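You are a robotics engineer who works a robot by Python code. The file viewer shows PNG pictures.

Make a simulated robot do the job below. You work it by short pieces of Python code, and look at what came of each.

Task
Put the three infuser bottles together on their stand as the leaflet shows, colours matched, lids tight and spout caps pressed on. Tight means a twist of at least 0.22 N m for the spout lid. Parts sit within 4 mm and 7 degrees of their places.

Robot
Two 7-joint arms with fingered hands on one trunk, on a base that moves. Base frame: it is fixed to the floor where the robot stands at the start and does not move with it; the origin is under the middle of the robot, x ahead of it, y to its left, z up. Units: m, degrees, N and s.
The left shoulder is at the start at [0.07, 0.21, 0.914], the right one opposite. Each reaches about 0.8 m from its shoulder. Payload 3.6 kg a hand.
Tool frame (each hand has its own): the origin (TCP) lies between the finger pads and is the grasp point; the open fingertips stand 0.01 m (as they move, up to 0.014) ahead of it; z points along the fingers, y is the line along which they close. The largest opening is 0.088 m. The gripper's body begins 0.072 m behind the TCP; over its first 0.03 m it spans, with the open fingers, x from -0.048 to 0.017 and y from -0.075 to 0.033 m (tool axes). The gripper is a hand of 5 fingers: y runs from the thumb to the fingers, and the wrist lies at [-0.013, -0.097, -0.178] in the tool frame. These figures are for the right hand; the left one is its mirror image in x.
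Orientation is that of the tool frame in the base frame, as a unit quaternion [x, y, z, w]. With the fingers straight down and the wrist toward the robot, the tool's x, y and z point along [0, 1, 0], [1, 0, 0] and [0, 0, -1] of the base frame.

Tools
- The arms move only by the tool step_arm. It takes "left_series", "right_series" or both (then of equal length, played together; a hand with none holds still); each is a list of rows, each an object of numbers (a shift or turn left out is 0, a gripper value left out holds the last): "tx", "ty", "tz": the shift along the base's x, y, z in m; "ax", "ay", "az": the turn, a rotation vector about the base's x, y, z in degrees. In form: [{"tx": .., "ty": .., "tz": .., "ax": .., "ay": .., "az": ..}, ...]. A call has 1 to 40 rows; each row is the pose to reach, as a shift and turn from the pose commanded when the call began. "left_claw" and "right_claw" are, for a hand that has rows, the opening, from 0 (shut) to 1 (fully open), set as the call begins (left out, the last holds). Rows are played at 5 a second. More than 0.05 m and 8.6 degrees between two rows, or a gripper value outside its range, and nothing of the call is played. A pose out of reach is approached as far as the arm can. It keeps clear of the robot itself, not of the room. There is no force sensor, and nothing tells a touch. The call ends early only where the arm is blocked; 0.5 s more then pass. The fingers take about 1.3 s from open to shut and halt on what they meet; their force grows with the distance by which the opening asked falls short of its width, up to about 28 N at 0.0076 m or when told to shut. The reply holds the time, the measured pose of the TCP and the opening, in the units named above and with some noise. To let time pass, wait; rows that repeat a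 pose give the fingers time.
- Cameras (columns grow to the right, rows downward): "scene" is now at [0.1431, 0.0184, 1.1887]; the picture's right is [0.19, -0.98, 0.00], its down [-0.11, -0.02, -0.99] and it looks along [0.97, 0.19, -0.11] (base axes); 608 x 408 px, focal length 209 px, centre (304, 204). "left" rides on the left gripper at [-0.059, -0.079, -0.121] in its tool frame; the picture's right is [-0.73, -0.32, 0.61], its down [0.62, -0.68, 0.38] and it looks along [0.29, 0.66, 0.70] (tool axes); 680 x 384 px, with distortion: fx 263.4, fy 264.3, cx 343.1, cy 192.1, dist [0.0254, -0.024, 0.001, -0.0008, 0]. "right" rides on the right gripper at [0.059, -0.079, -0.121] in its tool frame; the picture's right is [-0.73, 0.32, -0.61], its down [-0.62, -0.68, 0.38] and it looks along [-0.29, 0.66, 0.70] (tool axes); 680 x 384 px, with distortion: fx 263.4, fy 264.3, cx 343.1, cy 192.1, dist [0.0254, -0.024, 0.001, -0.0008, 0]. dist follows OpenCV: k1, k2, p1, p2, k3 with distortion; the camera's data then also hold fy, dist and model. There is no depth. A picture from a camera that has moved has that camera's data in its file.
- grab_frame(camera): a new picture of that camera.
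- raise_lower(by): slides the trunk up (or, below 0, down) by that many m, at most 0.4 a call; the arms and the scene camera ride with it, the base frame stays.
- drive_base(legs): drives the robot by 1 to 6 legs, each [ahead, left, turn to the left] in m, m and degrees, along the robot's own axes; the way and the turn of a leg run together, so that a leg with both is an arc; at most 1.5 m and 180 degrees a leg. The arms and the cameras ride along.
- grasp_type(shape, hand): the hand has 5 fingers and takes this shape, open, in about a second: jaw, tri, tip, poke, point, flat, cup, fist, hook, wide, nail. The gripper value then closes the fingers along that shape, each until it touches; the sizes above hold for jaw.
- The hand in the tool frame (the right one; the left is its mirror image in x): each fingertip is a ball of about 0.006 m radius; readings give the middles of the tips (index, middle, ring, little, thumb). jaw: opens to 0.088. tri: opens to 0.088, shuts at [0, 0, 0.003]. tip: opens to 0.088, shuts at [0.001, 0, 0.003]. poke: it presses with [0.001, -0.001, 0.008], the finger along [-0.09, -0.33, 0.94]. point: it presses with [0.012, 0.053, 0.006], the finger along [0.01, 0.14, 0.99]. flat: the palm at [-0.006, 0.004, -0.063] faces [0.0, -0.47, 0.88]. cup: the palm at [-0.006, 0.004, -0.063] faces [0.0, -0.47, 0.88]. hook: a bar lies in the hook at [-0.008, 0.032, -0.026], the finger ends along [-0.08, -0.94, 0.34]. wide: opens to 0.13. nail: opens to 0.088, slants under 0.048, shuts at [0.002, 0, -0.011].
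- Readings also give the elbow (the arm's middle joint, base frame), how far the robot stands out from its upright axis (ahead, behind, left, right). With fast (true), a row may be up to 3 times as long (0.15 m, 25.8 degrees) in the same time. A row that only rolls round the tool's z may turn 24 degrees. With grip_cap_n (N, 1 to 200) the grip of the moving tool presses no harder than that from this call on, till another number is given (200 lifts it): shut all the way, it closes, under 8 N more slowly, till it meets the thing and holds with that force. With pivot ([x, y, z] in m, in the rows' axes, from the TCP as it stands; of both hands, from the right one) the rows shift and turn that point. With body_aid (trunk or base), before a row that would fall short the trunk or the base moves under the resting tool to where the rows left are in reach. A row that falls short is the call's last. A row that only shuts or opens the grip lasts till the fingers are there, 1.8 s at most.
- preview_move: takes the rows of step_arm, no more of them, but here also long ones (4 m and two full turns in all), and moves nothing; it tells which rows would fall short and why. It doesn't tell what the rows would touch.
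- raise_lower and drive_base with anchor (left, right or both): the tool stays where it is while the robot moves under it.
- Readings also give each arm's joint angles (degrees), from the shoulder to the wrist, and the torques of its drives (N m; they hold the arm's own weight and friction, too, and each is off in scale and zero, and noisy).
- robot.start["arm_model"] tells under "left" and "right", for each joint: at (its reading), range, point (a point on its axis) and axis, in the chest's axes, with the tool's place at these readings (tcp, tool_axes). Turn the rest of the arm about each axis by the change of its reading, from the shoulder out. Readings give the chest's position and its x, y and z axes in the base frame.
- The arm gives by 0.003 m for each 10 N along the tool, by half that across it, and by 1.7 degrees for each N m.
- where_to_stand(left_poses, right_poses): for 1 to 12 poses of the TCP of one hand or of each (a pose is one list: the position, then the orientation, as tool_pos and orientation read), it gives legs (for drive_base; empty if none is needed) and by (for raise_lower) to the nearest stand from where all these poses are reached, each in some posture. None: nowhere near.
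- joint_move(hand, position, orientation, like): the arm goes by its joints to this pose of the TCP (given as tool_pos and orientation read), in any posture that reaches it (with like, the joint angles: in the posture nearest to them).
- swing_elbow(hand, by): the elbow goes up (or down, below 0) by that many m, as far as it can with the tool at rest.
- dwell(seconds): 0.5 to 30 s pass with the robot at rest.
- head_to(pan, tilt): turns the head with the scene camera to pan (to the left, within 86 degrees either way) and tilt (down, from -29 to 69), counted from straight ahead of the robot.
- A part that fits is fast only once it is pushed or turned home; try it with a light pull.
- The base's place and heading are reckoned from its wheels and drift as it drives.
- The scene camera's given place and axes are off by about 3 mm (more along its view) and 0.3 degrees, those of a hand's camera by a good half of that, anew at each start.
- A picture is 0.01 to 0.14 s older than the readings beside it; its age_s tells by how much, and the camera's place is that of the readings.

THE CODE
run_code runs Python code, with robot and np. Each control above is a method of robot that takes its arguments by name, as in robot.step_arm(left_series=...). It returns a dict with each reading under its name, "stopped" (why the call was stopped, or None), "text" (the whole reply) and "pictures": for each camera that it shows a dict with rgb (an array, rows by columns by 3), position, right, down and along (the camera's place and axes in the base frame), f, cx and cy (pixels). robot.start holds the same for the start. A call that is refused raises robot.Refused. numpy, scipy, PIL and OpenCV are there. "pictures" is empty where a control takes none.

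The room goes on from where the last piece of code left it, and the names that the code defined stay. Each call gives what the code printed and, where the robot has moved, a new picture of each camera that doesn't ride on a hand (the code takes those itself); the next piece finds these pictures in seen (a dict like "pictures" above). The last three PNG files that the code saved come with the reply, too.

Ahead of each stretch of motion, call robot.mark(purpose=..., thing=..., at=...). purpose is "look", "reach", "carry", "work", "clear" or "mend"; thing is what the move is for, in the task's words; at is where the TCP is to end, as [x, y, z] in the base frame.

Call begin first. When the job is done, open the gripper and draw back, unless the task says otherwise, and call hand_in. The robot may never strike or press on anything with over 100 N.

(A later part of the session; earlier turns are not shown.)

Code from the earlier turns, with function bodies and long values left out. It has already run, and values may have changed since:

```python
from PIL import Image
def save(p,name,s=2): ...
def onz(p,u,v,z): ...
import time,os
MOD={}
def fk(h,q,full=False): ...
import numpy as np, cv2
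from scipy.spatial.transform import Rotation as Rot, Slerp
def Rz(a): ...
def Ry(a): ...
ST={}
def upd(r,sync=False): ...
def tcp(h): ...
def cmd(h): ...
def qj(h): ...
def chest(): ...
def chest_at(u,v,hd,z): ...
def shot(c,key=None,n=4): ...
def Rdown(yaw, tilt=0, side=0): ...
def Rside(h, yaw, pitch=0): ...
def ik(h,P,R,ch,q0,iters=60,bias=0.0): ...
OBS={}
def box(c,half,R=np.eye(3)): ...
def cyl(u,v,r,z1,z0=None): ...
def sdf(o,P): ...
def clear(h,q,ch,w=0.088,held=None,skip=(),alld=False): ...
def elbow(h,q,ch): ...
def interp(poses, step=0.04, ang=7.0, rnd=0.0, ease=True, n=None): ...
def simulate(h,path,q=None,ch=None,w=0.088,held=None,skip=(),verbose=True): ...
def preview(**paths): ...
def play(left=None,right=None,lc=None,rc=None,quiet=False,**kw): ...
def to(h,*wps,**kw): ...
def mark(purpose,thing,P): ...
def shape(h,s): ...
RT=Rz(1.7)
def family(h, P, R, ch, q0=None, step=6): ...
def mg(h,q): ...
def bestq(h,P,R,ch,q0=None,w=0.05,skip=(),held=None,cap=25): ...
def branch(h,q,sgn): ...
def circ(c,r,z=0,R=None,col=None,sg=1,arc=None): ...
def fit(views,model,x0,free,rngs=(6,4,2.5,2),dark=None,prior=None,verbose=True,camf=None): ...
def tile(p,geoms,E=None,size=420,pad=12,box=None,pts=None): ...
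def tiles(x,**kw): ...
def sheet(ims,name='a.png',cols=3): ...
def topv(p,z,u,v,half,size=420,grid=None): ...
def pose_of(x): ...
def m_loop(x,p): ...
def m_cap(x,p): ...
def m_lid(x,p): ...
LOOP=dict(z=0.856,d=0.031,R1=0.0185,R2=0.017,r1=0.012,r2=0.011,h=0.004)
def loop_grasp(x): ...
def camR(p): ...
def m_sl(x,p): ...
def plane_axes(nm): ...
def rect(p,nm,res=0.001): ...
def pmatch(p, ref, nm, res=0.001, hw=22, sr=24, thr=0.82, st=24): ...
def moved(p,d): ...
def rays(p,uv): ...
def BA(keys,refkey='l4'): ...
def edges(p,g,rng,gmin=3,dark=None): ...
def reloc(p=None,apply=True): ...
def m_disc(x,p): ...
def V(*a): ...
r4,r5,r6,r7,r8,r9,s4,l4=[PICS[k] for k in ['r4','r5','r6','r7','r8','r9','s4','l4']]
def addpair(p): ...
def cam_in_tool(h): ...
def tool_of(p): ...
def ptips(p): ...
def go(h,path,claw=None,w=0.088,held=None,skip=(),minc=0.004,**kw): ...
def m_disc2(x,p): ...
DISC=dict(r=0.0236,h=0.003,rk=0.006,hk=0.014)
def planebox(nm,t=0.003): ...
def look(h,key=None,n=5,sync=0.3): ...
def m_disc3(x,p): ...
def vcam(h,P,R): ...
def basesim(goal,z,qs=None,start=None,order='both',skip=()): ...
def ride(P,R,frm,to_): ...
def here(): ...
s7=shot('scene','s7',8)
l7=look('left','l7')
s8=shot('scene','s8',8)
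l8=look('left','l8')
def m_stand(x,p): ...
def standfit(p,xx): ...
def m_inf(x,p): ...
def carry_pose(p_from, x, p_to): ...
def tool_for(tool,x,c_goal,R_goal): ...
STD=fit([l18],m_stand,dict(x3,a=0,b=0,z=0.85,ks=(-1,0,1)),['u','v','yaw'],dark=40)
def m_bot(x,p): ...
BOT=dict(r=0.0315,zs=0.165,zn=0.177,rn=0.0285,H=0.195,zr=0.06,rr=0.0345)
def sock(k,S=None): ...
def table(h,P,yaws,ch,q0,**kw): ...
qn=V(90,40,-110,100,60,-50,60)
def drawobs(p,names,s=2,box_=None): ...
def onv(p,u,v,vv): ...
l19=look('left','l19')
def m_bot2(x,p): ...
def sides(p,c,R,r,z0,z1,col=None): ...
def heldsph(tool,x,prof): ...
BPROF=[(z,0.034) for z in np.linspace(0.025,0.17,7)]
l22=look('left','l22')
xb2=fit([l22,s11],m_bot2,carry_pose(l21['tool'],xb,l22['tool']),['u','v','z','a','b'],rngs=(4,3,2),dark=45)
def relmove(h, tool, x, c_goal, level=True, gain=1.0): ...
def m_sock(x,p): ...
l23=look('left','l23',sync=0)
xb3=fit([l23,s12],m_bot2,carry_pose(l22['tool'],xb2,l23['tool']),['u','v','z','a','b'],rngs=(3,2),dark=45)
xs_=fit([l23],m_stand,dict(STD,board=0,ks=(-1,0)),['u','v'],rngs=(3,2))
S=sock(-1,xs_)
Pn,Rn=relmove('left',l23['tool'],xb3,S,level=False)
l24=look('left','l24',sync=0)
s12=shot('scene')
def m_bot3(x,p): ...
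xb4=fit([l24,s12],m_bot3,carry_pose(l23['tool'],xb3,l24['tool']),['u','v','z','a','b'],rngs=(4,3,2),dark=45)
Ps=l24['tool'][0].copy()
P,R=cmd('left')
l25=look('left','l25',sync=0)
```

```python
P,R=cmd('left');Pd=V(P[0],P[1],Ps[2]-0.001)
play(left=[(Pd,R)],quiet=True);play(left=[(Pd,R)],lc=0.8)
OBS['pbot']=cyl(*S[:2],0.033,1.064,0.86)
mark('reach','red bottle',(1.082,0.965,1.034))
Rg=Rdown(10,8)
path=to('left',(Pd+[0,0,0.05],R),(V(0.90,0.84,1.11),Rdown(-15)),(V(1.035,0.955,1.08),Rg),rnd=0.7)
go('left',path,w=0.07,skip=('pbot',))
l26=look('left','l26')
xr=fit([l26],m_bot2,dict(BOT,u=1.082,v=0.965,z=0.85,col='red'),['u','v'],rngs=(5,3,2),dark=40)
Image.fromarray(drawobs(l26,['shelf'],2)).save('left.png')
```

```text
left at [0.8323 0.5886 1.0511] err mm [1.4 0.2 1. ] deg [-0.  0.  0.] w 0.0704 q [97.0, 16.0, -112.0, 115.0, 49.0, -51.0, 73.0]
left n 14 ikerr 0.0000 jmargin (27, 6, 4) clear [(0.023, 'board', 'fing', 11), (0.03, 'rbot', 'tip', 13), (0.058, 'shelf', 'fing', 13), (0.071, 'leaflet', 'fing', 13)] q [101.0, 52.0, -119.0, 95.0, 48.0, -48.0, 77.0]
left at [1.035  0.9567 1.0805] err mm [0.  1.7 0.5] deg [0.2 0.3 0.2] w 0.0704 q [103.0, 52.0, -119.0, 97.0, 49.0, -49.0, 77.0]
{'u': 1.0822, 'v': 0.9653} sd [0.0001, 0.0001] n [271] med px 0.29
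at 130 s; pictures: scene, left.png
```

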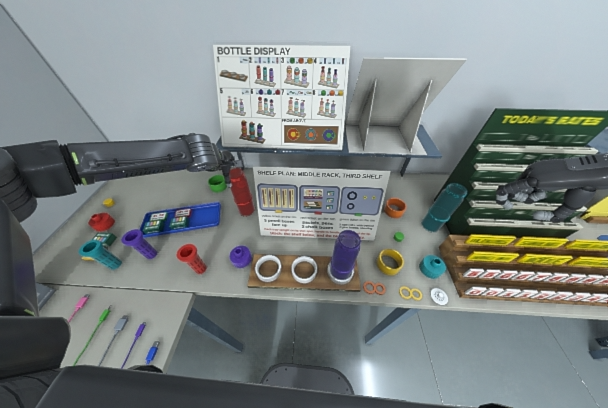

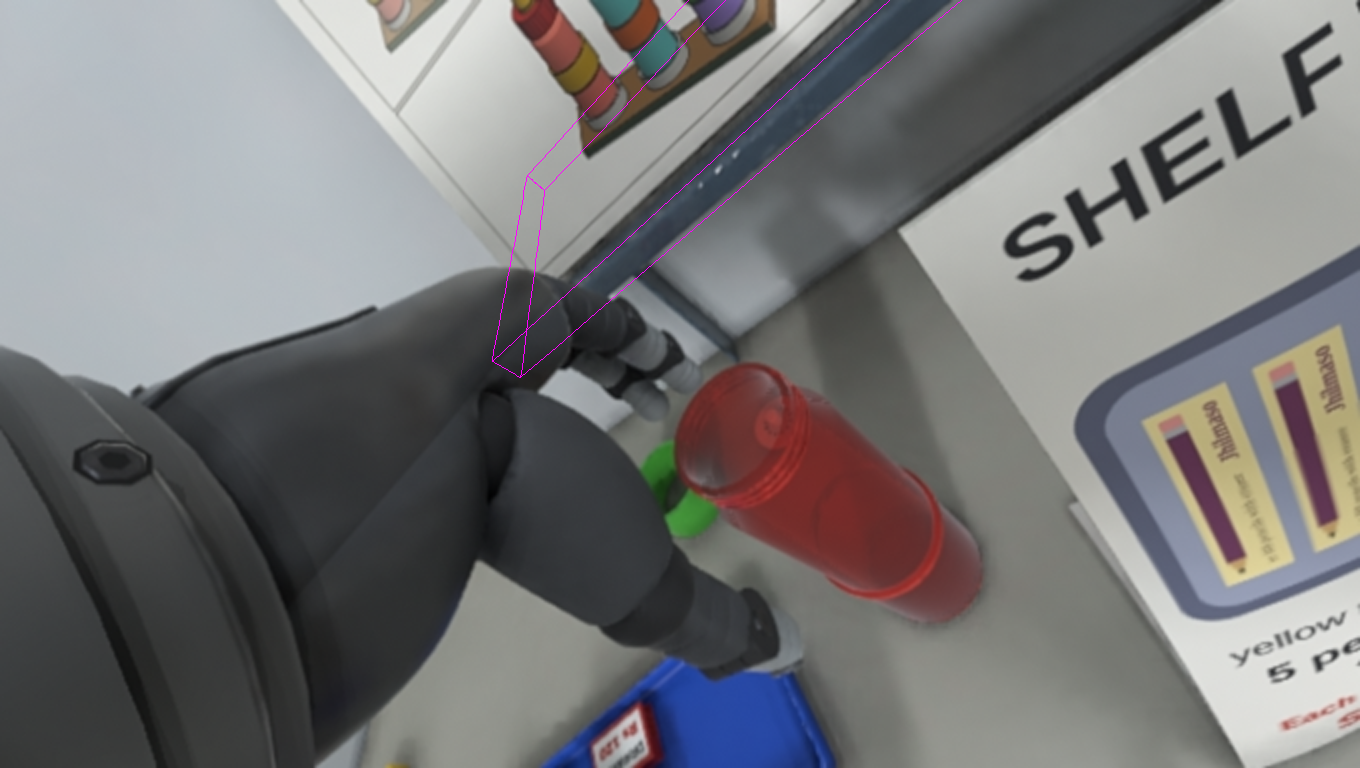

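```python
Pg=V(xr['u'],xr['v'],1.036)
go('left',to('left',(Pg+[-0.004,0,0.024],Rg),(Pg,Rg),step=0.018,rnd=0.4),claw=0.78,skip=('rbot',),w=0.068)
play(left=[cmd('left')],lc=0,grip_cap_n=16);print(ST['left_fingertips'])
l27=look('left','l27',sync=0)
xb=fit([l27],m_bot2,dict(xr,a=0,b=0),['u','v','a','b'],rngs=(4,3,2),dark=40)
del OBS['rbot'];hb=heldsph(l27['tool'],xb,BPROF)
S=sock(1);Pe,Re=tool_for((l27['tool']),xb,S,Rz(-40))
mark('carry','red bottle',Pe)
P,R=cmd('left')
path=to('left',(P+[-0.005,0,0.014],R),(V(1.03,0.965,1.09),R),(V(0.93,0.95,1.125),Rdown(-8,8)),(Pe+[0.005,0.02,0.065],Re),(Pe+[0,0,0.04],Re),rnd=0.5)
go('left',path,w=0.056,held=hb)
def bottle_over(h,k,p0,xb):
    p=look(h);s=shot('scene')
    x=fit([p,s],m_bot2,carry_pose(p0['tool'],xb,p['tool']),['u','v','z','a','b'],rngs=(5,3,2),dark=40)
    xs_=fit([p],m_stand,dict(STD,board=0,ks=(-1,0,1)),['u','v'],rngs=(3,2));S=sock(k,xs_);print('socket',S.round(4),'off mm',((pose_of(x)[0]-S)*1000).round(1))
    return p,x,S
p1,xb2,S=bottle_over('left',1,l27,xb)
sheet(tiles(xb2,size=500))
```

```text
left n 6 ikerr 0.0000 jmargin (27, 3, 4) clear [(0.017, 'shelf', 'fing', 3), (0.032, 'leaflet', 'fing', 4), (0.04, 'board', 'cam', 5), (0.123, 'boardback', 'tip', 5)] q [95.0, 44.0, -120.0, 79.0, 51.0, -39.0, 73.0]
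left at [1.083  0.9666 1.0375] err mm [0.7 1.3 1.5] deg [0.2 0.  0.1] w 0.0689 q [96.0, 44.0, -121.0, 79.0, 51.0, -39.0, 74.0]
left at [1.0833 0.9661 1.0375] err mm [1.  0.8 1.5] deg [0.3 0.4 0.2] w 0.0489 q [96.0, 44.0, -121.0, 79.0, 52.0, -40.0, 74.0]
[[-0.008, 0.0271, 0.0027], [0.0069, 0.0261, 0.0022], [0.0208, -0.0054, -0.0522], [0.0297, -0.0062, -0.0573], [0.0006, -0.0344, 0.0032]]
{'u': 1.0819, 'v': 0.966, 'a': 0.4136, 'b': -0.3451} sd [0.0001, 0.0001, 0.0782, 0.0533] n [317] med px 0.38
left n 11 ikerr 0.0000 jmargin (12, 4, 10) clear [(0.007, 'sockred', 'held', 10), (0.024, 'plid', 'held', 7), (0.028, 'shelf', 'fing', 0), (0.032, 'stand', 'held', 10)] q [109.0, 66.0, -124.0, 142.0, 40.0, -47.0, 66.0]
left at [0.8257 0.8178 1.0967] err mm [ 0.7 -1.3  1.7] deg [-0.2 -0.   0.1] w 0.046 q [109.0, 66.0, -123.0, 142.0, 40.0, -48.0, 67.0]
{'u': 0.8235, 'v': 0.8149, 'z': 0.9086, 'a': -0.1023, 'b': -0.1456} sd [0.0001, 0.0002, 0.0002, 0.0686, 0.0999] n [293, 92] med px 0.34
{'u': 0.8279, 'v': 0.7009} sd [0.0001, 0.0001] n [415] med px 0.15
socket [0.8222 0.8159 0.8674] off mm [ 1.3 -1.1 41.2]
at 137 s; pictures: scene, a.png
```

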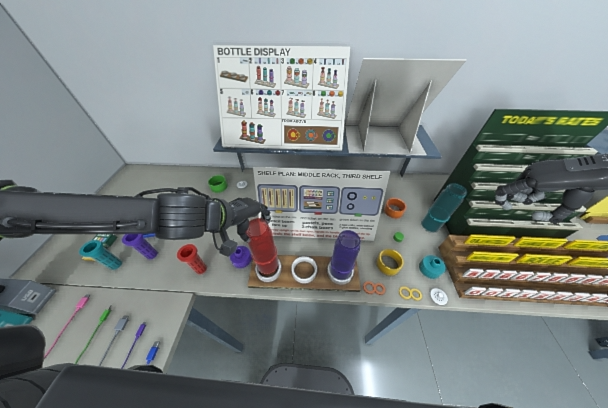

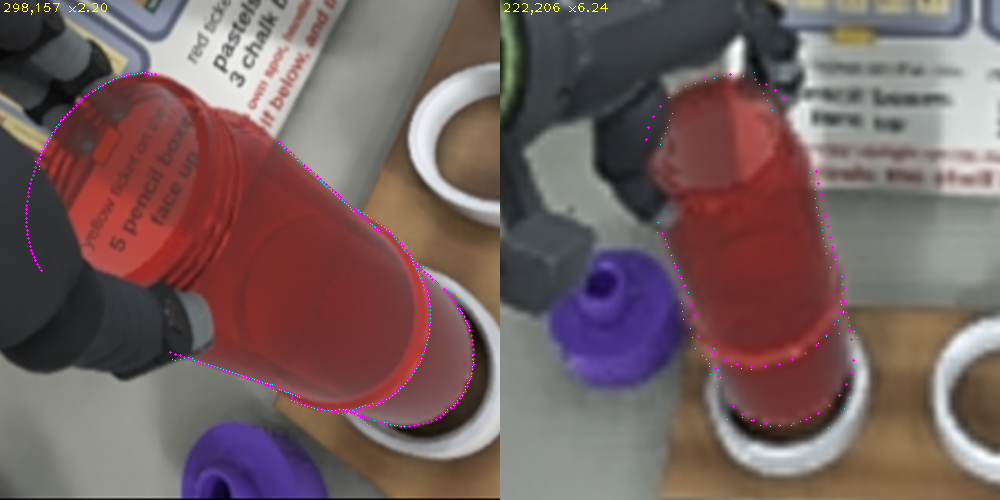

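```python
def seat(h,p1,x,S,model,over=0.002,above=0.027,step=0.008,free=('u','v','z'),**kw):
    Pn,Rn=relmove(h,p1['tool'],x,S)
    play(**{h:to(h,(Pn+[0,0,above],Rn),step=0.01)+interp([(Pn+[0,0,above],Rn),(Pn-[0,0,over],Rn)],step=step)})
    p=look(h,sync=0);y=fit([p],model,dict(carry_pose(p1['tool'],x,p['tool'])),list(free),rngs=(5,3,2),dark=40)
    print('seat off mm',((pose_of(y)[0]-S)*1000).round(1),ST[h+'_joint torques']);return p,y
p2,y=seat('left',p1,xb2,S,m_bot3)
if abs(y['z']-S[2])<0.003:
    P,R=cmd('left');play(left=[(P,R)],lc=0.8)
    OBS['rbot']=cyl(*S[:2],0.033,1.064,0.86)
    mark('clear','red bottle',(0.86,0.95,1.15))
    go('left',to('left',(P+[0.002,0,0.05],R),(V(0.86,0.96,1.16),Rdown(-10,5)),rnd=0.6),skip=('rbot',),w=0.07)
```

```text
left at [0.8239 0.8196 1.0544] err mm [-0.5  0.4  2.3] deg [-0.2 -0.3  0.1] w 0.0455 q [100.0, 65.0, -123.0, 140.0, 29.0, -46.0, 71.0]
{'u': 0.822, 'v': 0.8182, 'z': 0.8687} sd [0.0001, 0.0001, 0.0001] n [223] med px 0.34
seat off mm [-0.2  2.3  1.3] [4.47, -1.29, 2.8, 0.9, 0.2, -0.05, -0.02]
left at [0.8238 0.8204 1.0532] err mm [-0.5  1.2  1.1] deg [-0.2 -0.1  0.1] w 0.0707 q [100.0, 65.0, -123.0, 140.0, 29.0, -46.0, 71.0]
left n 7 ikerr 0.0000 jmargin (13, 4, 1) clear [(0.129, 'CHEST', 'cam', 0), (0.147, 'board', 'tip', 0), (0.152, 'boardback', 'tip', 0), (0.167, 'pbot', 'fing', 0)] q [124.0, 85.0, -121.0, 132.0, 66.0, -58.0, 45.0]
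left at [0.8604 0.9588 1.1607] err mm [ 0.4 -1.2  0.7] deg [-0.1  0.1 -0.3] w 0.0707 q [118.0, 86.0, -115.0, 133.0, 66.0, -58.0, 44.0]
at 142 s; pictures: scene
```

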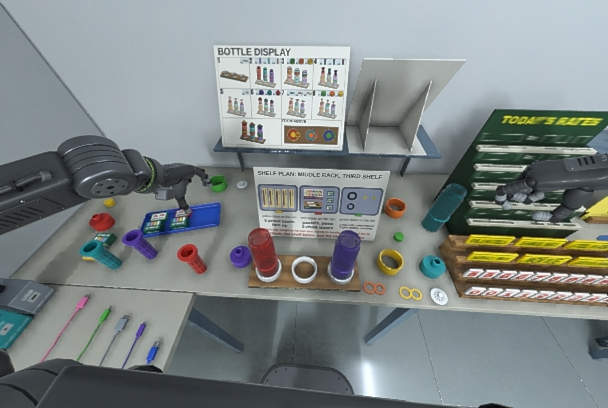

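```python
mark('reach','teal bottle',(1.061,0.23,1.034))
shape('right','tri');upd({},'right')
Rg=Rdown(5)
path=to('right',(V(1.02,0.255,1.11),Rdown(22)))
go('right',path,claw=0.85,w=0.075)
r16=look('right','r16');save(r16,'right.png',2)
xt=fit([r16],m_bot2,dict(BOT,u=1.061,v=0.229,z=0.85,col='teal'),['u','v'],rngs=(5,3,2),dark=30)
sheet(tiles(xt,size=400))
```

```text
right n 9 ikerr 0.0000 jmargin (4, 6, 0) clear [(0.055, 'tbot', 'tip', 8), (0.078, 'rates', 'tip', 8), (0.088, 'shelf', 'fing', 8), (0.098, 'easel', 'fing', 8)] q [96.0, 63.0, -104.0, 71.0, 107.0, -48.0, -20.0]
right at [1.0204 0.2551 1.1109] err mm [0.4 0.1 0.9] deg [0.  0.1 0.1] w 0.0743 q [98.0, 63.0, -106.0, 71.0, 108.0, -48.0, -20.0]
{'u': 1.0628, 'v': 0.2287} sd [0.0001, 0.0001] n [200] med px 0.24
at 146 s; pictures: scene, right.png, a.png
```

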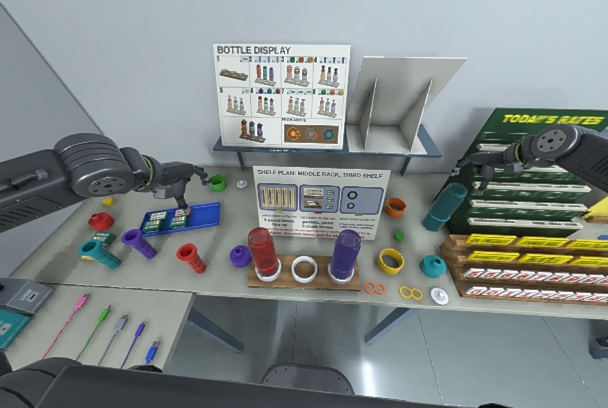

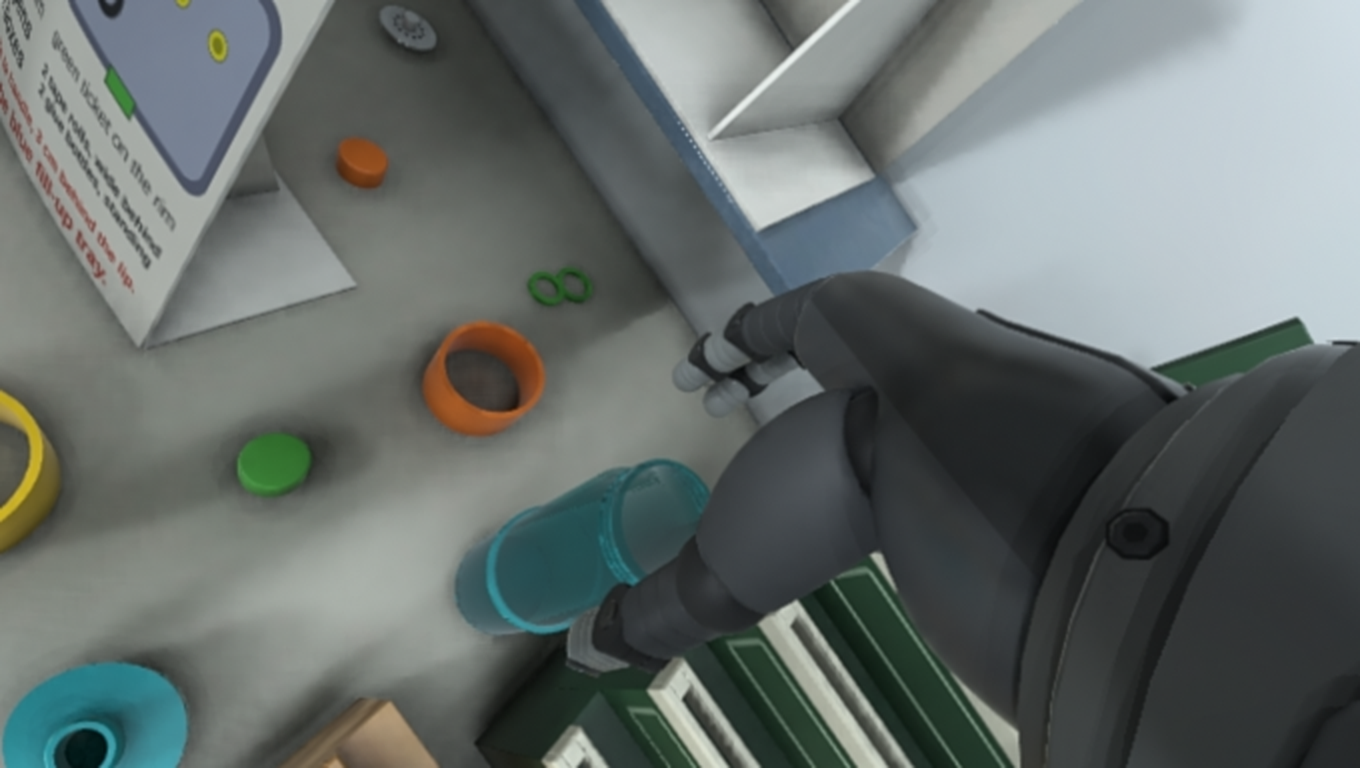

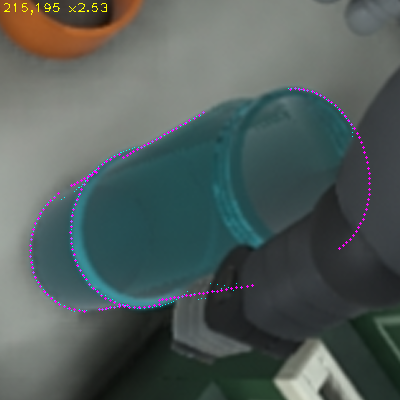

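```python
CAP=dict(r=0.016,h=0.018);SLV=dict(r=0.038,h=0.04)
g=onz(r16,362/2,163/2,0.86);xoc=fit([r16],m_cap,dict(CAP,u=g[0],v=g[1],z=0.85,col='orange'),['u','v'])
g=onz(r16,484/2,378/2,0.87);xos=fit([r16],m_sl,dict(SLV,u=g[0],v=g[1],z=0.85,col='orange'),['u','v'])
g=onz(r16,408/2,29/2,0.86);xd2=fit([r16,l4],m_disc,dict(DISC,u=g[0],v=g[1],z=0.858),['u','v'])
g=onz(r16,574/2,285/2,0.852);xgl=fit([r16,r4,l4],m_loop,dict(LOOP,u=g[0],v=g[1],z=0.85,yaw=168,col='green',r1=0.013,R1=0.0182),['u','v','yaw'],rngs=(3,2))
g=onz(r16,274/2,465/2,0.86);xgc=fit([r16],m_cap,dict(CAP,u=g[0],v=g[1],z=0.85,col='green'),['u','v'])
print('foot',onz(r16,355/2,287/2,0.852),onz(r16,146/2,348/2,0.852),'rib foot',onz(r16,278/2,190/2,0.853),onz(r16,228/2,197/2,0.853))
print('foot left',onz(l19,890/2,367/2,0.852),onz(l26,1069/2,505/2,0.852))
OBS['osl']=cyl(xos['u'],xos['v'],0.038,0.89,0.85);OBS['ocap']=cyl(xoc['u'],xoc['v'],0.016,0.868,0.85)
Rg=Rdown(5);Pg=V(xt['u'],xt['v'],1.034)
go('right',to('right',(Pg+[-0.003,0,0.03],Rg),(Pg,Rg),step=0.022,rnd=0.4),skip=('tbot',),w=0.075)
play(right=[cmd('right')],rc=0,grip_cap_n=16)
r17=look('right','r17',sync=0)
xb=fit([r17],m_bot2,dict(xt,a=0,b=0),['u','v','a','b'],rngs=(4,3,2),dark=30)
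del OBS['tbot'];hb=heldsph(r17['tool'],xb,BPROF)
S=sock(0);Pe,Re=tool_for((r17['tool']),xb,S,Rz(45))
mark('carry','teal bottle',Pe)
P,R=cmd('right')
path=to('right',(P+[-0.005,0.005,0.05],R),(V(0.98,0.33,1.11),Rdown(15)),(V(0.928,0.48,1.115),Rdown(30)),(V(0.925,0.62,1.115),Rdown(42)),(V(0.89,0.69,1.115),Re),(Pe+[0.003,0,0.06],Re),(Pe+[0,0,0.04],Re),rnd=0.5)
go('right',path,w=0.056,held=hb)
p1,xb2,S=bottle_over('right',0,r17,xb)
sheet(tiles(xb2,size=400))
```

```text
{'u': 1.1454, 'v': 0.5522} sd [0.0002, 0.0002] n [55] med px 0.10
{'u': 1.1241, 'v': 0.3569} sd [0.0002, 0.0002] n [124] med px 0.33
{'u': 1.2645, 'v': 0.6892} sd [0.0004, 0.0005] n [43, 32] med px 0.34
{'u': 1.2635, 'v': 0.4073, 'yaw': 169.7256} sd [0.0002, 0.0003, 0.7945] n [111, 68, 84] med px 0.29
{'u': 0.9916, 'v': 0.3658} sd [0.0002, 0.0002] n [72] med px 0.21
foot [1.09014609 0.46029932 0.852     ] [0.9734136 0.4576271 0.852    ] rib foot [1.08298709 0.54305714 0.853     ] [1.05310546 0.54277294 0.853     ]
foot left [1.08024242 0.88175643 0.852     ] [1.08240449 0.88042812 0.852     ]
right n 6 ikerr 0.0000 jmargin (35, 6, 0) clear [(0.01, 'rates', 'fing', 4), (0.057, 'shelf', 'fing', 3), (0.066, 'rates2', 'fing', 5), (0.069, 'rates3', 'tip', 5)] q [89.0, 53.0, -109.0, 55.0, 106.0, -36.0, -7.0]
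right at [1.0627 0.2271 1.0341] err mm [-0.1 -1.6  0.1] deg [-0.1  0.   0. ] w 0.0743 q [88.0, 54.0, -107.0, 56.0, 104.0, -37.0, -6.0]
right at [1.0627 0.2284 1.0355] err mm [-0.1 -0.3  1.5] deg [-0.1  0.   0. ] w 0.0483 q [88.0, 54.0, -107.0, 56.0, 103.0, -37.0, -6.0]
{'u': 1.0622, 'v': 0.2308, 'a': -0.2819, 'b': 0.5953} sd [0.0001, 0.0002, 0.0863, 0.0703] n [247] med px 0.27
right n 17 ikerr 0.0000 jmargin (31, 4, 16) clear [(0.007, 'sockteal', 'held', 16), (0.014, 'rates', 'fing', 0), (0.025, 'pbot', 'held', 11), (0.027, 'board', 'held', 7)] q [100.0, 29.0, -108.0, 123.0, 58.0, -50.0, 59.0]
right at [0.827  0.6982 1.0933] err mm [-1.3 -2.6  1. ] deg [-0.1 -0.1 -0.1] w 0.0471 q [98.0, 30.0, -106.0, 124.0, 56.0, -51.0, 59.0]
{'u': 0.8271, 'v': 0.7025, 'z': 0.9084, 'a': 0.1089, 'b': -0.4581} sd [0.0001, 0.0002, 0.0003, 0.0811, 0.1266] n [238, 76] med px 0.63
{'u': 0.8277, 'v': 0.7026} sd [0.0001, 0.0001] n [229] med px 0.12
socket [0.8277 0.7026 0.8674] off mm [-0.6 -0.1 41. ]
at 154 s; pictures: scene, a.png
```

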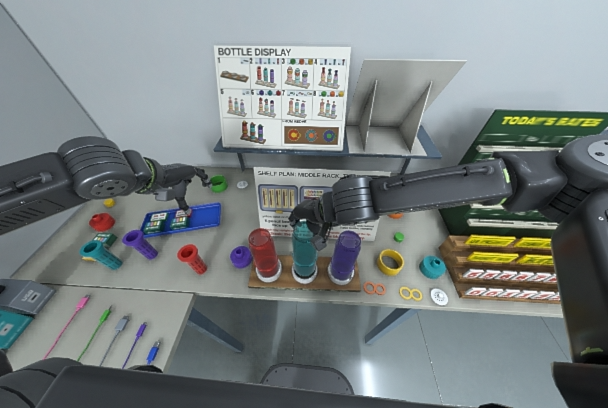

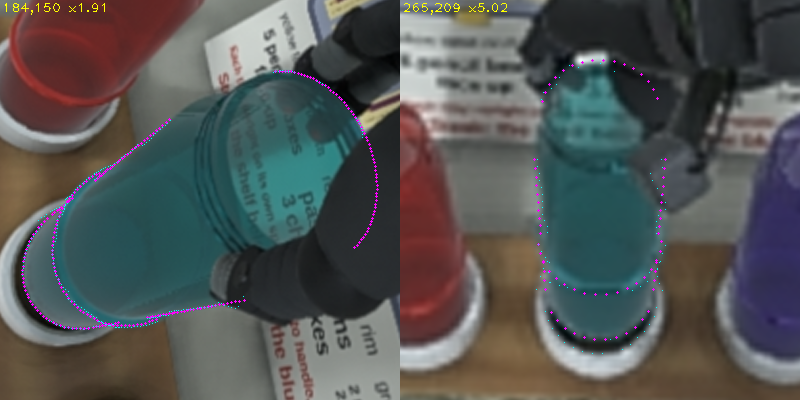

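```python
xb2=fit([p1],m_bot2,xb2,['u','v','a','b'],rngs=(3,2),dark=30)
p2,y=seat('right',p1,xb2,S,m_bot3)
if abs(y['z']-S[2])<0.003:
    P,R=cmd('right');play(right=[(P,R)],rc=0.85)
    OBS['tbot']=cyl(*S[:2],0.033,1.064,0.86)
    mark('clear','teal bottle',(0.83,0.56,1.13))
    go('right',to('right',(P+[0,0,0.05],R),(V(0.84,0.56,1.135),Rdown(55,5,-10)),rnd=0.6),skip=('tbot',),w=0.075)
def table2(h,P,Rs,ch,q0,**kw):
    out=[]
    for k,R in Rs.items():
        b=bestq(h,np.array(P,float),R,ch,None,cap=40,**kw);out.append((k,None) if b is None else (k,round(b[1]),b[2][0],b[2][1],b[0].round().astype(int).tolist()))
    print(h,np.round(P,3));[print('   ',o) for o in out]
for B in ((0.405,0.668,0,1.31),(0.36,0.78,0,1.25)):
    ch=chest_at(*B);print(B)
    table2('right',(0.8825,0.4225,0.88),{y:Rside('right',y,33) for y in(20,40)},ch,qn,skip=('ysl',),w=0.1)
    for z in (0.967,1.11): table2('right',(0.822,0.817,z),{y:Rside('right',y,33) for y in(25,40)},ch,qn,w=0.09)
```

```text
{'u': 0.8271, 'v': 0.7025, 'a': 0.1136, 'b': -0.472} sd [0.0001, 0.0001, 0.064, 0.0945] n [246] med px 0.48
right at [0.8307 0.6997 1.0517] err mm [ 0.9 -1.4  2.1] deg [ 0.1 -0.  -0. ] w 0.0448 q [94.0, 29.0, -109.0, 121.0, 50.0, -49.0, 60.0]
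{'u': 0.829, 'v': 0.7026, 'z': 0.869} sd [0.0001, 0.0001, 0.0003] n [182] med px 0.37
seat off mm [ 1.3 -0.   1.6] [9.82, -0.09, 3.88, -0.38, -0.17, -0.04, 0.04]
right at [0.8321 0.7002 1.0486] err mm [ 2.2 -0.9 -1. ] deg [-0.1  0.1  0.1] w 0.0744 q [93.0, 29.0, -110.0, 121.0, 50.0, -49.0, 60.0]
right n 6 ikerr 0.0000 jmargin (19, 4, 5) clear [(0.039, 'pbot', 'tip', 2), (0.045, 'rbot', 'tip', 0), (0.116, 'CHEST', 'upper', 0), (0.139, 'board', 'fing', 0)] q [110.0, 59.0, -114.0, 135.0, 63.0, -43.0, 30.0]
right at [0.8427 0.5583 1.1331] err mm [ 2.7 -1.7 -1.9] deg [0.  0.1 0.2] w 0.0744 q [109.0, 59.0, -113.0, 135.0, 63.0, -44.0, 29.0]
(0.405, 0.668, 0, 1.31)
right [0.882 0.422 0.88 ]
    (20, 28, 0.025, 'table', [-17, 7, -6, 105, 136, 36, -56])
    (40, 16, 0.02, 'tlid', [-13, 36, -21, 104, 148, 29, -43])
right [0.822 0.817 0.967]
    (25, 1, -0.115, 'CHEST', [-1, -21, -58, 82, 106, 80, -37])
    (40, 1, -0.054, 'CHEST', [10, -7, -69, 94, -53, -80, 139])
right [0.822 0.817 1.11 ]
    (25, None)
    (40, 0, -0.111, 'CHEST', [0, -22, -58, 110, 119, 81, -73])
(0.36, 0.78, 0, 1.25)
right [0.882 0.422 0.88 ]
    (20, 14, 0.025, 'table', [76, 61, -131, 106, -16, -66, -158])
    (40, 20, 0.02, 'tlid', [-2, 2, 30, 100, -141, 45, -152])
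right [0.822 0.817 0.967]
    (25, 1, -0.063, 'CHEST', [0, -9, -48, 109, -61, -80, 123])
    (40, 1, 0.001, 'tbot', [10, 7, -55, 117, -41, -80, 123])
right [0.822 0.817 1.11 ]
    (25, 3, -0.004, 'HEAD', [137, -18, -130, 121, -110, 78, 43])
    (40, 8, 0.015, 'HEAD', [137, -12, -134, 129, 51, -73, -137])
at 160 s; pictures: scene
```

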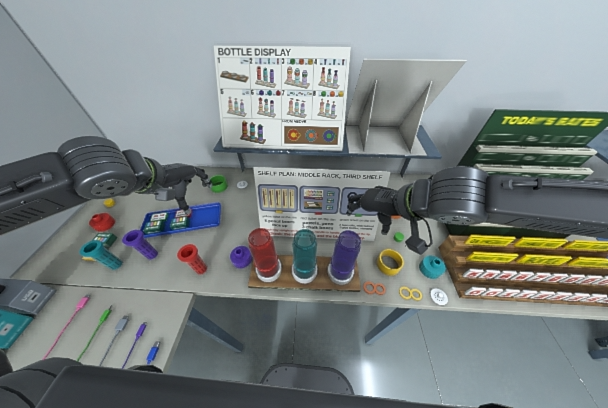

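```python
def score(h,poses,ch,w=0.09,skip=(),held=None,n=4):
    # best posture that carries through all poses
    best_=None
    for q in family(h,poses[0][0],poses[0][1],ch,step=12):
        m=99;c=1;qq=q;qs=[]
        for P,R in poses:
            qq,e=ik(h,np.array(P,float),R,ch,qq,iters=25,bias=0.05)
            if e>1e-3:m=-99;break
            m=min(m,mg(h,qq));c=min(c,clear(h,qq,ch,w,held,skip)[0]);qs.append(qq)
        s=min(m,c*2000,35)-0.02*np.abs(q[[2,4,6]]).max()
        if best_ is None or s>best_[0]:best_=(s,round(m),c,[x.round().astype(int).tolist() for x in qs])
    return best_
t=time.time()
for B in ((0.28,0.79,0,1.25),(0.2,0.79,0,1.2),(0.2,0.79,20,1.2),(0.26,0.79,-20,1.2),(0.2,0.79,-20,1.2),(0.24,0.79,0,1.12)):
    ch=chest_at(*B)
    for y,pt in((35,33),(45,33)):
        print(B,y,pt,score('right',[(V(0.822,0.817,z),Rside('right',y,pt)) for z in(1.11,0.967)],ch))
print(time.time()-t)
```

```text
(0.28, 0.79, 0, 1.25) 35 33 (np.float64(-0.3088376459611495), 2, 0.004, [[130, -7, -138, 115, -129, 69, 32], [104, -10, -145, 103, -145, 78, 38]])
(0.28, 0.79, 0, 1.25) 45 33 (np.float64(-2.8488151301015696), 2, -0.0, [[127, 3, -137, 119, -143, 67, 26], [103, -3, -145, 107, -158, 75, 34]])
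(0.2, 0.79, 0, 1.2) 35 33 (np.float64(5.368943140436772), 9, 0.004, [[125, 3, -131, 99, -129, 65, 10], [105, -2, -138, 92, -145, 69, 22]])
(0.2, 0.79, 0, 1.2) 45 33 (np.float64(-2.7304511142599335), 9, -0.0, [[126, 7, -134, 102, -137, 55, 9], [105, 4, -138, 95, -155, 62, 20]])
(0.2, 0.79, 20, 1.2) 35 33 (np.float64(-2.5138206407434605), 0, 0.004, [[129, 30, -139, 119, -134, 78, 13], [108, 24, -143, 112, -150, 81, 28]])
(0.2, 0.79, 20, 1.2) 45 33 (np.float64(-2.8674209662876393), 2, -0.0, [[130, 37, -139, 121, -143, 70, 7], [107, 33, -141, 114, -162, 75, 20]])
(0.26, 0.79, -20, 1.2) 35 33 (np.float64(5.386863037020122), 9, 0.004, [[119, -14, -116, 93, -131, 68, 3], [100, -19, -127, 86, -148, 70, 13]])
(0.26, 0.79, -20, 1.2) 45 33 (np.float64(-2.646709652256951), 9, -0.0, [[131, -16, -128, 97, -133, 48, 14], [106, -19, -134, 90, -153, 58, 19]])
(0.2, 0.79, -20, 1.2) 35 33 (np.float64(5.339811116523388), 9, 0.004, [[110, -15, -113, 77, -134, 64, -10], [91, -19, -122, 69, -150, 62, 0]])
(0.2, 0.79, -20, 1.2) 45 33 (np.float64(-2.594096876203567), 9, -0.0, [[121, -16, -126, 80, -131, 44, -1], [98, -19, -131, 73, -152, 49, 8]])
(0.24, 0.79, 0, 1.12) 35 33 (np.float64(5.471820469266156), 11, 0.004, [[137, 6, -127, 106, -117, 66, 5], [121, -2, -136, 107, -134, 70, 24]])
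(0.24, 0.79, 0, 1.12) 45 33 (np.float64(-2.531767152954978), 13, -0.0, [[136, 12, -127, 109, -125, 59, 0], [118, 7, -134, 110, -146, 66, 18]])
8.185341358184814
at 160 s; pictures: none, as the robot has not moved
```

```python
xgs=fit([l8,s8,l7],m_sl,dict(SLV,u=1.198,v=1.13,z=0.85,col='green'),['u','v','r','h'])
OBS['gsl']=cyl(xgs['u'],xgs['v'],0.038,0.89,0.85)
O_=box((1.03,0.67,0.852),(0.058,0.212,0.002),RT);OBS['foot']=O_
del OBS['boardback']
for nm,vv in(('rib1',0.543),('rib2',0.797)):
    OBS[nm]=box((1.035,vv,0.90),(0.05,0.003,0.05),RT);OBS[nm+'b']=box((1.045,vv,1.0),(0.02,0.003,0.07),RT)
def fam_list(h,P,R,ch,w=0.1,skip=(),k=5):
    fam=family(h,P,R,ch,step=14);fam+=[branch(h,q,-np.sign(q[5])) for q in fam]
    L=[(round(mg(h,q)),clear(h,q,ch,w,None,skip),q.round().astype(int).tolist(),elbow(h,q,ch).round(2).tolist()) for q in fam]
    L=[l for l in L if l[0]>8 and l[1][0]>0.0];L.sort(key=lambda l:l[3][2])
    for l in L[::max(1,len(L)//k)]:print('    ',l)
for nm,B,P,y,sk in (('green',(0.50,0.79,0,1.2),(1.2,1.13,0.88),-5,('gsl',)),('purple',(0.28,0.42,0,1.2),(0.834,0.587,1.11),-35,()),('purple',(0.28,0.42,0,1.2),(0.834,0.587,0.967),-35,()),
    ('yellow',(0.28,0.42,0,1.2),(0.8825,0.4225,0.88),-45,('ysl',)),('orange',(0.44,0.25,0,1.2),(1.124,0.357,0.88),-30,('osl',))):
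    print(nm,B,P,y);fam_list('left',V(*P),Rside('left',y,31),chest_at(*B),skip=sk)
```

```text
{'u': 1.208, 'v': 1.1317, 'r': 0.0369, 'h': 0.0416} sd [0.0001, 0.0002, 0.0001, 0.0004] n [145, 48, 146] med px 0.25
green (0.5, 0.79, 0, 1.2) (1.2, 1.13, 0.88) -5
purple (0.28, 0.42, 0, 1.2) (0.834, 0.587, 1.11) -35
     (9, (0.023, 'tbot', 'fing'), [122, 50, -129, 131, -153, 72, -2], [0.54, 0.85, 1.3])
     (9, (0.023, 'tbot', 'fing'), [129, 45, -138, 131, -153, 69, 4], [0.54, 0.83, 1.33])
purple (0.28, 0.42, 0, 1.2) (0.834, 0.587, 0.967) -35
yellow (0.28, 0.42, 0, 1.2) (0.8825, 0.4225, 0.88) -45
     (11, (0.01, 'CHEST', 'upper'), [17, 4, -35, 93, 153, 51, -67], [0.47, 0.63, 0.91])
     (30, (0.01, 'CHEST', 'upper'), [17, 4, -35, 93, -27, -51, 113], [0.47, 0.63, 0.91])
     (9, (0.022, 'table', 'palm'), [22, 9, -43, 93, 155, 54, -58], [0.49, 0.66, 0.92])
     (27, (0.022, 'table', 'palm'), [22, 9, -43, 93, -25, -54, 122], [0.49, 0.66, 0.93])
     (24, (0.022, 'table', 'palm'), [27, 14, -51, 93, -23, -57, 130], [0.51, 0.68, 0.94])
     (19, (0.022, 'table', 'palm'), [39, 21, -68, 93, -18, -62, 145], [0.55, 0.71, 0.98])
     (17, (0.022, 'table', 'palm'), [46, 23, -77, 93, -15, -64, 153], [0.57, 0.72, 1.0])
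orange (0.44, 0.25, 0, 1.2) (1.124, 0.357, 0.88) -30
     (15, (0.005, 'ysl', 'fore'), [25, 2, -23, 78, 149, 48, -63], [0.67, 0.46, 0.93])
     (30, (0.005, 'ysl', 'fore'), [25, 2, -23, 78, -31, -48, 117], [0.67, 0.46, 0.93])
     (12, (0.008, 'ysl', 'fore'), [28, 8, -31, 78, 152, 51, -55], [0.68, 0.49, 0.94])
     (30, (0.008, 'ysl', 'fore'), [28, 8, -31, 78, -28, -51, 125], [0.68, 0.49, 0.94])
     (24, (0.019, 'gcap', 'palm'), [36, 17, -49, 78, -21, -57, 140], [0.7, 0.53, 0.97])
     (22, (0.018, 'pbot', 'elbow'), [42, 21, -59, 78, -18, -59, 147], [0.72, 0.54, 0.99])
at 160 s; pictures: none, as the robot has not moved
```

```python
lib6=r'''
_P0,_R0,_pts0,_ax0=fk('left',np.zeros(7),True)
_S=_pts0[1];_E=_pts0[3]-_S;_F=_pts0[5]-_pts0[3];_E[1]=0;_F[1]=0;_WT=_R0.T@(_pts0[5]-_P0)
_q4=np.linspace(12,150,277);_d4=np.array([np.linalg.norm(_E+Ry(-a)@_F) for a in _q4]);MIR=np.diag([1.,-1,1])
LO,HI=MOD['left']['rng'].T
def aik(h,P,R,ch,n=72):
    Pc=ch[1].T@(np.asarray(P,float)-ch[0]);Rc=ch[1].T@R
    if h=='right': Pc=MIR@Pc;Rc=MIR@Rc@np.diag([-1.,1,1])
    Wv=Pc+Rc@_WT-_S;d=np.linalg.norm(Wv)
    if d>_d4[0] or d<_d4[-1]:return np.zeros((0,7))
    q4=np.interp(-d,-_d4,_q4);w0=_E+Ry(-q4)@_F
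    Rb=Rot.align_vectors([Wv],[w0])[0];Rs=Rot.from_rotvec(np.outer(np.linspace(0,2*np.pi,n,endpoint=False),Wv/d))*Rb
    M=Rs.as_matrix();b=np.degrees(np.arcsin(np.clip(-M[:,1,2],-1,1)));a=np.degrees(np.arctan2(M[:,0,2],M[:,2,2]));c=np.degrees(np.arctan2(M[:,1,0],M[:,1,1]))
    N=np.einsum('ij,njk->nik',Ry(-q4).T,M.transpose(0,2,1)@(Rc@_R0.T))
    f=np.degrees(np.arccos(np.clip(N[:,2,2],-1,1)));e=np.degrees(np.arctan2(N[:,1,2],N[:,0,2]));g=np.degrees(np.arctan2(N[:,2,1],-N[:,2,0]))
    wr=lambda x:(x+180)%360-180;out=[]
    for sh in(np.c_[-a,b,c],np.c_[-a+180,180-b,c+180]):
        for w_ in(np.c_[e,-f,g],np.c_[e+180,f,g+180]): out.append(wr(np.c_[sh,np.full(n,q4),w_]))
    Q=np.vstack(out);return Q[((Q>=LO)&(Q<=HI)).all(1)]
def mgs(Q):
    m=np.minimum(Q-LO,HI-Q);m[:,1]+=5;m[:,3]=np.minimum(Q[:,3]-12,HI[3]-Q[:,3]+10);m[:,[4,6]]*=0.8;return m.min(1)
def abest(h,P,R,ch,w=0.09,skip=(),held=None,sgn=0,top=10,cw=1000,qref=None):
    Q=aik(h,P,R,ch)
    if sgn:Q=Q[Q[:,5]*sgn>0]
    if len(Q)==0:return (-99,None,None,None)
    m=mgs(Q);pen=np.zeros(len(Q)) if qref is None else 0.05*np.abs(Q-qref).max(1);b=(-99,None,None,None)
    o=np.argsort(-(np.minimum(m,35)-pen));o=o[::max(1,len(o)//(2*top))]
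    for i in o:
        if min(m[i],35)-pen[i]<=b[0]:break
        c=clear(h,Q[i],ch,w,held,skip);s=min(m[i],c[0]*cw,35)-pen[i]
        if s>b[0]:b=(round(s,1),round(m[i]),c,Q[i].round().astype(int).tolist())
    return b
def base_ok(B):
    ch=chest_at(*B);c=np.array([[x,y,zz] for x in(0.14,-0.1) for y in(-.15,0,.15) for zz in(-0.3,-0.2)]+[[-0.27,y,0.84-B[3]] for y in(-.12,.12)])@ch[1].T+ch[0]
    c[:,2]=np.maximum(c[:,2],0.84) if B[3]<1.2 else c[:,2]
    if min(sdf(OBS[k],c).min() for k in('table','ltable'))<0.012:return False
    for leg in((0.69,1.08),(0.79,0.305)):
        d=np.abs(Rz(B[2]).T@V(leg[0]-B[0],leg[1]-B[1],0))[:2]-[0.13,0.13]
        if np.linalg.norm(np.maximum(d,0))<0.11+0.025+0.015:return False
    return B[3]<=1.39 and B[1]<0.83
def opt(fun,x0,sd,iters=150,seed=0):
    rng=np.random.default_rng(seed);x=np.array(x0,float);sd=np.array(sd,float);f=fun(x)
    for i in range(iters):
        y=x+rng.normal(size=len(x))*sd*(rng.random(len(x))<0.6)*(1.2-i/iters);g=fun(y)
        if g[0]>f[0]:x,f=y,g
    return x,f
'''
open('lib6.py','w').write(lib6);exec(lib6)
for h in('left','right'):
    Q=aik(h,*tcp(h),chest());print(len(Q),Q[np.abs(Q-qj(h)).max(1).argmin()].round(),qj(h))
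def side_task(h,P,zs,skip,x0,ymax=40,cw=2000):
    def f(x):
        if not base_ok(x[:4]) or not 15<x[5]<33.5:return (-200,)
        ch=chest_at(*x[:4]);rs=[abest(h,V(P[0],P[1],z),Rside(h,x[4],x[5]),ch,skip=skip,cw=cw) for z in zs]
        return (min(r[0] for r in rs)-0.03*abs(x[2]),rs)
    x,r=opt(f,x0,[0.05,0.06,8,0.05,6,2],120);print(h,P,x.round(2),r)
t=time.time()
side_task('left',(0.834,0.587),(1.11,0.967),('pbot',),(0.2,0.35,0,1.36,-35,31))
side_task('left',(0.822,0.817),(1.11,0.967),('rbot',),(0.3,0.62,0,1.36,-55,31))
side_task('left',(1.208,1.132),(0.88,),('gsl',),(0.52,0.79,0,1.25,-15,31))
side_task('right',(0.822,0.817),(1.11,0.967),('rbot',),(0.16,0.79,0,1.3,38,31))
side_task('right',(0.828,0.702),(1.11,0.967),('tbot',),(0.16,0.79,0,1.3,38,31))
print(time.time()-t)
```

```text
42 [ 111.   86. -107.  132.   66.  -59.   43.] [ 121.1   85.5 -118.   132.7   65.7  -58.    44.7]
41 [ 105.   60. -109.  134.   64.  -45.   27.] [ 108.9   59.3 -112.8  135.    63.2  -43.5   29.4]
left (0.834, 0.587) [ -0.09   0.42 -40.52   1.11  -7.58  30.02] (np.float64(33.784362856602584), [(np.float64(35.0), 36, (0.034, 'tbot', 'tip'), [100, 14, 90, 48, -119, -30, 93]), (np.float64(35.0), 37, (0.022, 'tbot', 'fing'), [83, 14, 93, 49, -113, -21, 101])])
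left (0.822, 0.817) [  0.2    0.6   -0.01   1.34 -50.99  30.86] (np.float64(34.999665790483476), [(np.float64(35.0), 41, (0.07, 'tbot', 'tip'), [29, 48, -35, 104, 20, -40, 109]), (np.float64(35.0), 35, (0.033, 'CHEST', 'upper'), [11, 7, 5, 83, 33, -33, 41])])
left (1.208, 1.132) [  0.48   0.73  -0.22   1.25 -30.88  32.92] (np.float64(19.993276980715073), [(np.float64(20.0), 21, (0.01, 'tray', 'flange'), [71, 3, 126, 41, -3, -31, -50])])
right (0.822, 0.817) [ 0.06  0.83  4.82  1.27 26.68 32.92] (np.float64(19.855251300755434), [(np.float64(20.9), 21, (0.027, 'tbot', 'tip'), [99, 7, -125, 63, -137, 60, -7]), (np.float64(20.0), 24, (0.01, 'tbot', 'fing'), [51, -4, -41, 43, -31, -52, 141])])
right (0.828, 0.702) [ 0.02  0.82 21.05  1.34 21.37 28.74] (np.float64(29.3683976445855), [(np.float64(30.3), 30, (0.026, 'pbot', 'tip'), [36, 5, 12, 74, -36, -51, 105]), (np.float64(30.0), 31, (0.015, 'pbot', 'fing'), [36, 3, 19, 47, 117, 28, -48])])
10.705788850784302
at 160 s; pictures: none, as the robot has not moved
```

```python
def mbest(h,P,R,ch,sgn=-1):
    Q=aik(h,P,R,ch);Q=Q[(Q[:,5]*sgn>0)&(Q[:,1]>8)&(Q[:,2]<15)]
    if len(Q)==0:return -1,None
    m=mgs(Q);return round(m.max()),Q[m.argmax()].round().astype(int).tolist()
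for zt in (1.25,1.38):
  for x in (0.55,0.65,0.72,0.78):
    row=[]
    for y in (0.1,0.2,0.3,0.4):
        ch=chest_at(0,0,0,zt);r=[mbest('left',V(x,y,z),Rside('left',-38,32),ch) for z in(1.11,0.967)];row.append((r[0][0],r[1][0]))
    print(zt,x,row,r)
```

```text
1.25 0.55 [(7, 20), (11, 28), (27, 38), (38, 50)] [(38, [-7, 71, 9, 116, 39, -42, 108]), (50, [-8, 54, -1, 104, 24, -29, 101])]
1.25 0.65 [(10, 26), (21, 33), (33, 43), (46, 55)] [(46, [57, 71, -59, 94, 40, -34, 114]), (55, [25, 54, -30, 82, 27, -25, 104])]
1.25 0.72 [(20, 34), (28, 40), (38, 49), (52, 47)] [(52, [72, 59, -73, 74, 49, -29, 106]), (47, [35, 26, 0, 59, 37, -33, 52])]
1.25 0.78 [(29, 36), (36, 40), (46, 34), (37, 4)] [(37, [58, 27, -7, 49, 34, -44, 56]), (4, [61, 22, -9, 16, 65, -20, 19])]
1.38 0.55 [(20, 37), (26, 46), (37, 55), (48, 63)] [(48, [-8, 54, 1, 106, 26, -31, 100]), (63, [-3, 39, -6, 82, 28, -12, 82])]
1.38 0.65 [(25, 32), (31, 43), (41, 53), (54, 44)] [(54, [26, 54, -29, 83, 29, -27, 103]), (44, [21, 22, 7, 56, 57, -20, 26])]
1.38 0.72 [(32, 13), (38, 36), (48, 29), (49, -1)] [(49, [36, 33, -13, 61, 39, -31, 64]), (-1, None)]
1.38 0.78 [(37, -1), (43, -1), (37, -1), (14, -1)] [(14, [57, 23, -7, 26, 52, -23, 32]), (-1, None)]
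at 160 s; pictures: none, as the robot has not moved
```

```python
def q_near(h,P,R,ch,qref,minm=15):
    Q=aik(h,P,R,ch,144);m=mgs(Q);Q=Q[m>=min(minm,m.max()-3)];return Q[np.abs(Q-qref).sum(1).argmin()]
def rpose(P,R,B=None):
    ch=chest() if B is None else chest_at(*B);return ch[1]@np.asarray(P,float)+ch[0],ch[1]@R
GB=(0.50,0.77,0,1.25);chG=chest_at(*GB)
for y in(-25,-35,-45):
    print(y,abest('left',V(1.208,1.132,0.882),Rside('left',y,32),chG,skip=('gsl',),sgn=-1,w=0.1,cw=2000),mbest('left',V(1.208,1.132,0.882),Rside('left',y,32),chG))
Rg=Rside('left',-35,32);Pg=V(1.208,1.132,0.882);Ppre=Pg-Rg[:,2]*0.05+[0,0,0.05]
Pw=V(1.10,1.16,1.06);Rw=Rside('left',-35,40)
P,R=ride(Pw,Rw,GB,here());print(P)
path=to('left',(P,R));s=simulate('left',path,w=0.13);preview(left=path)
pr_=to('right',rpose((0.36,-0.36,-0.12),Rdown(45,5,-10)));s2=simulate('right',pr_)
basesim(GB[:3],GB[3],{'left':s['q'],'right':s2['q']})
simulate('left',interp([(Pw,Rw),(Ppre,Rg),(Pg,Rg)]),q=s['q'],ch=chG,w=0.1,skip=('gsl',));
```

```text
-25 (np.float64(15.1), 15, (0.008, 'tray', 'palm'), [77, 36, -132, 58, -8, -34, -152]) (46, [29, 19, -5, 58, -6, -24, 97])
-35 (np.float64(20.0), 22, (0.01, 'tray', 'flange'), [71, -6, 119, 54, 1, -41, -47]) (42, [30, 17, 4, 54, 28, -22, 52])
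-45 (np.float64(22.0), 34, (0.011, 'tray', 'wrist'), [54, 42, -79, 46, -94, -3, -116]) (34, [34, 21, 2, 46, 60, -26, 20])
[1.00620132 1.05593459 1.1203    ]
left n 13 ikerr 0.0000 jmargin (23, 4, 0) clear [(0.104, 'shelf', 'tip', 12), (0.127, 'board', 'tip', 1), (0.136, 'leaflet', 'tip', 10), (0.14, 'rbot', 'tip', 3)] q [101.0, 76.0, -119.0, 107.0, 25.0, -38.0, 142.0]
preview: every row is in reach
left fingertips at the last pose, as now bent (base frame): [[1.501, 0.038, 1.124], [1.5, 0.047, 1.113], [1.445, 0.085, 1.135], [1.443, 0.095, 1.131], [1.419, 0.028, 1.119]]
right n 8 ikerr 0.0000 jmargin (14, 6, 7) clear [(0.07, 'pbot', 'tip', 0), (0.112, 'tbot', 'tip', 0), (0.131, 'CHEST', 'cam', 1), (0.158, 'rib1b', 'tip', 0)] q [124.0, 110.0, -105.0, 131.0, 101.0, -67.0, -26.0]
base move: [(0.094, 'left', 'shelf', 'tip', 0.87), (0.128, 'left', 'leaflet', 'tip', 0.73), (0.133, 'right', 'pbot', 'tip', 1.0), (0.141, 'left', 'board', 'tip', 0.0), (0.143, 'right', 'board', 'tip', 1.0)]
left n 7 ikerr 0.0000 jmargin (5, 7, 3) clear [(0.008, 'tray', 'flange', 6), (0.026, 'table', 'palm', 6), (0.031, 'pinf', 'fore', 6), (0.077, 'shelf', 'cam', 4)] q [49.0, 42.0, -70.0, 54.0, -14.0, -16.0, 162.0]
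at 160 s; pictures: scene
```

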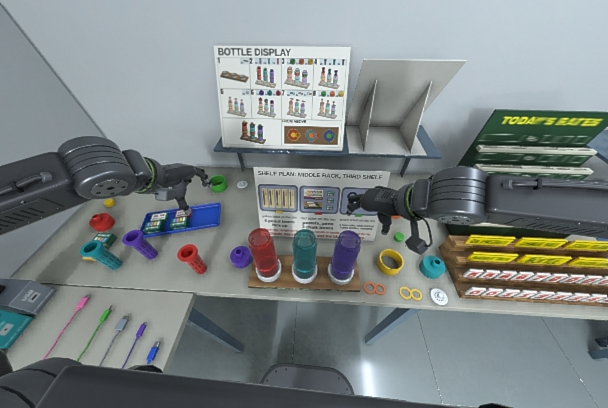

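```python
def famtab(h,P,R,ch,skip=(),w=0.1,sgn=-1,k=10,held=None):
    Q=aik(h,P,R,ch,72);Q=Q[(Q[:,5]*sgn>=0)&(Q[:,1]>-5)&(Q[:,2]<40)];m=mgs(Q);Q=Q[m>5];Q=Q[np.argsort([elbow(h,q,ch)[2] for q in Q])]
    for q in Q[::max(1,len(Q)//k)]: print('  ',q.round().astype(int).tolist(),round(mgs(q[None])[0]),elbow(h,q,ch).round(2),clear(h,q,ch,w,held,skip,True)[:2])
Rg=Rside('left',-38,32)
famtab('left',Pg,Rg,chG,skip=('gsl','tray','table'))
print();famtab('left',Pw,Rw,chG,skip=('gsl','tray','table'),k=6)
Image.fromarray(drawobs(s7,['tray'],6,(190,220,310,290))).save('a.png')
```

```text
[32, 12, 17, 52, 37, -27, 30] 40 [0.75 1.05 1.01] [(-0.029, 'rinf', 'elbow'), (0.059, 'CHEST', 'upper')]
   [34, 8, 25, 52, 35, -29, 22] 36 [0.76 1.03 1.01] [(-0.032, 'rinf', 'elbow'), (0.051, 'CHEST', 'upper')]
   [31, 18, 3, 52, 38, -23, 42] 40 [0.75 1.08 1.02] [(-0.012, 'rinf', 'elbow'), (0.047, 'pinf', 'fore')]
   [37, 2, 39, 52, 30, -33, 11] 30 [0.77 1.01 1.02] [(-0.025, 'rinf', 'elbow'), (0.043, 'CHEST', 'upper')]
   [32, 27, -15, 52, 37, -17, 63] 40 [0.74 1.11 1.03] [(0.017, 'rinf', 'elbow'), (0.027, 'pinf', 'fore')]
   [35, 33, -30, 52, 29, -13, 85] 40 [0.74 1.13 1.05] [(0.017, 'pinf', 'elbow'), (0.04, 'rinf', 'elbow')]
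   [40, 38, -47, 52, 13, -11, 115] 40 [0.75 1.15 1.07] [(0.018, 'pinf', 'fore'), (0.062, 'rinf', 'elbow')]
   [47, 42, -65, 52, -9, -11, 151] 17 [0.76 1.16 1.09] [(0.025, 'pinf', 'fore'), (0.082, 'wall', 'tip')]
   [64, 43, -103, 52, -36, -16, -154] 14 [0.79 1.17 1.14] [(0.055, 'pinf', 'fore'), (0.082, 'wall', 'tip')]
   [72, 40, -122, 52, -38, -20, -137] 25 [0.8  1.16 1.16] [(0.073, 'pinf', 'fore'), (0.081, 'wall', 'tip')]
   [78, 36, -140, 52, -38, -25, -123] 7 [0.82 1.15 1.18] [(0.081, 'wall', 'tip'), (0.085, 'pinf', 'fore')]

   [23, 14, 23, 105, 17, -74, 51] 7 [0.71 1.06 0.99] [(0.019, 'rinf', 'elbow'), (0.059, 'CHEST', 'upper')]
   [18, 28, 13, 105, 23, -69, 68] 12 [0.68 1.13 1.01] [(0.063, 'pinf', 'elbow'), (0.065, 'rinf', 'elbow')]
   [16, 48, -2, 105, 29, -60, 88] 21 [0.66 1.21 1.06] [(0.084, 'pinf', 'elbow'), (0.095, 'shelf', 'tip')]
   [24, 67, -24, 105, 31, -49, 109] 32 [0.65 1.26 1.14] [(0.095, 'shelf', 'tip'), (0.132, 'leaflet', 'tip')]
   [80, 78, -95, 105, 28, -39, 134] 30 [0.66 1.27 1.23] [(0.095, 'shelf', 'tip'), (0.131, 'leaflet', 'tip')]
   [-43, 130, 4, 105, -1, -29, -161] 9 [0.73 1.21 1.38] [(0.094, 'shelf', 'tip'), (0.131, 'leaflet', 'tip')]
at 160 s; pictures: a.png
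```

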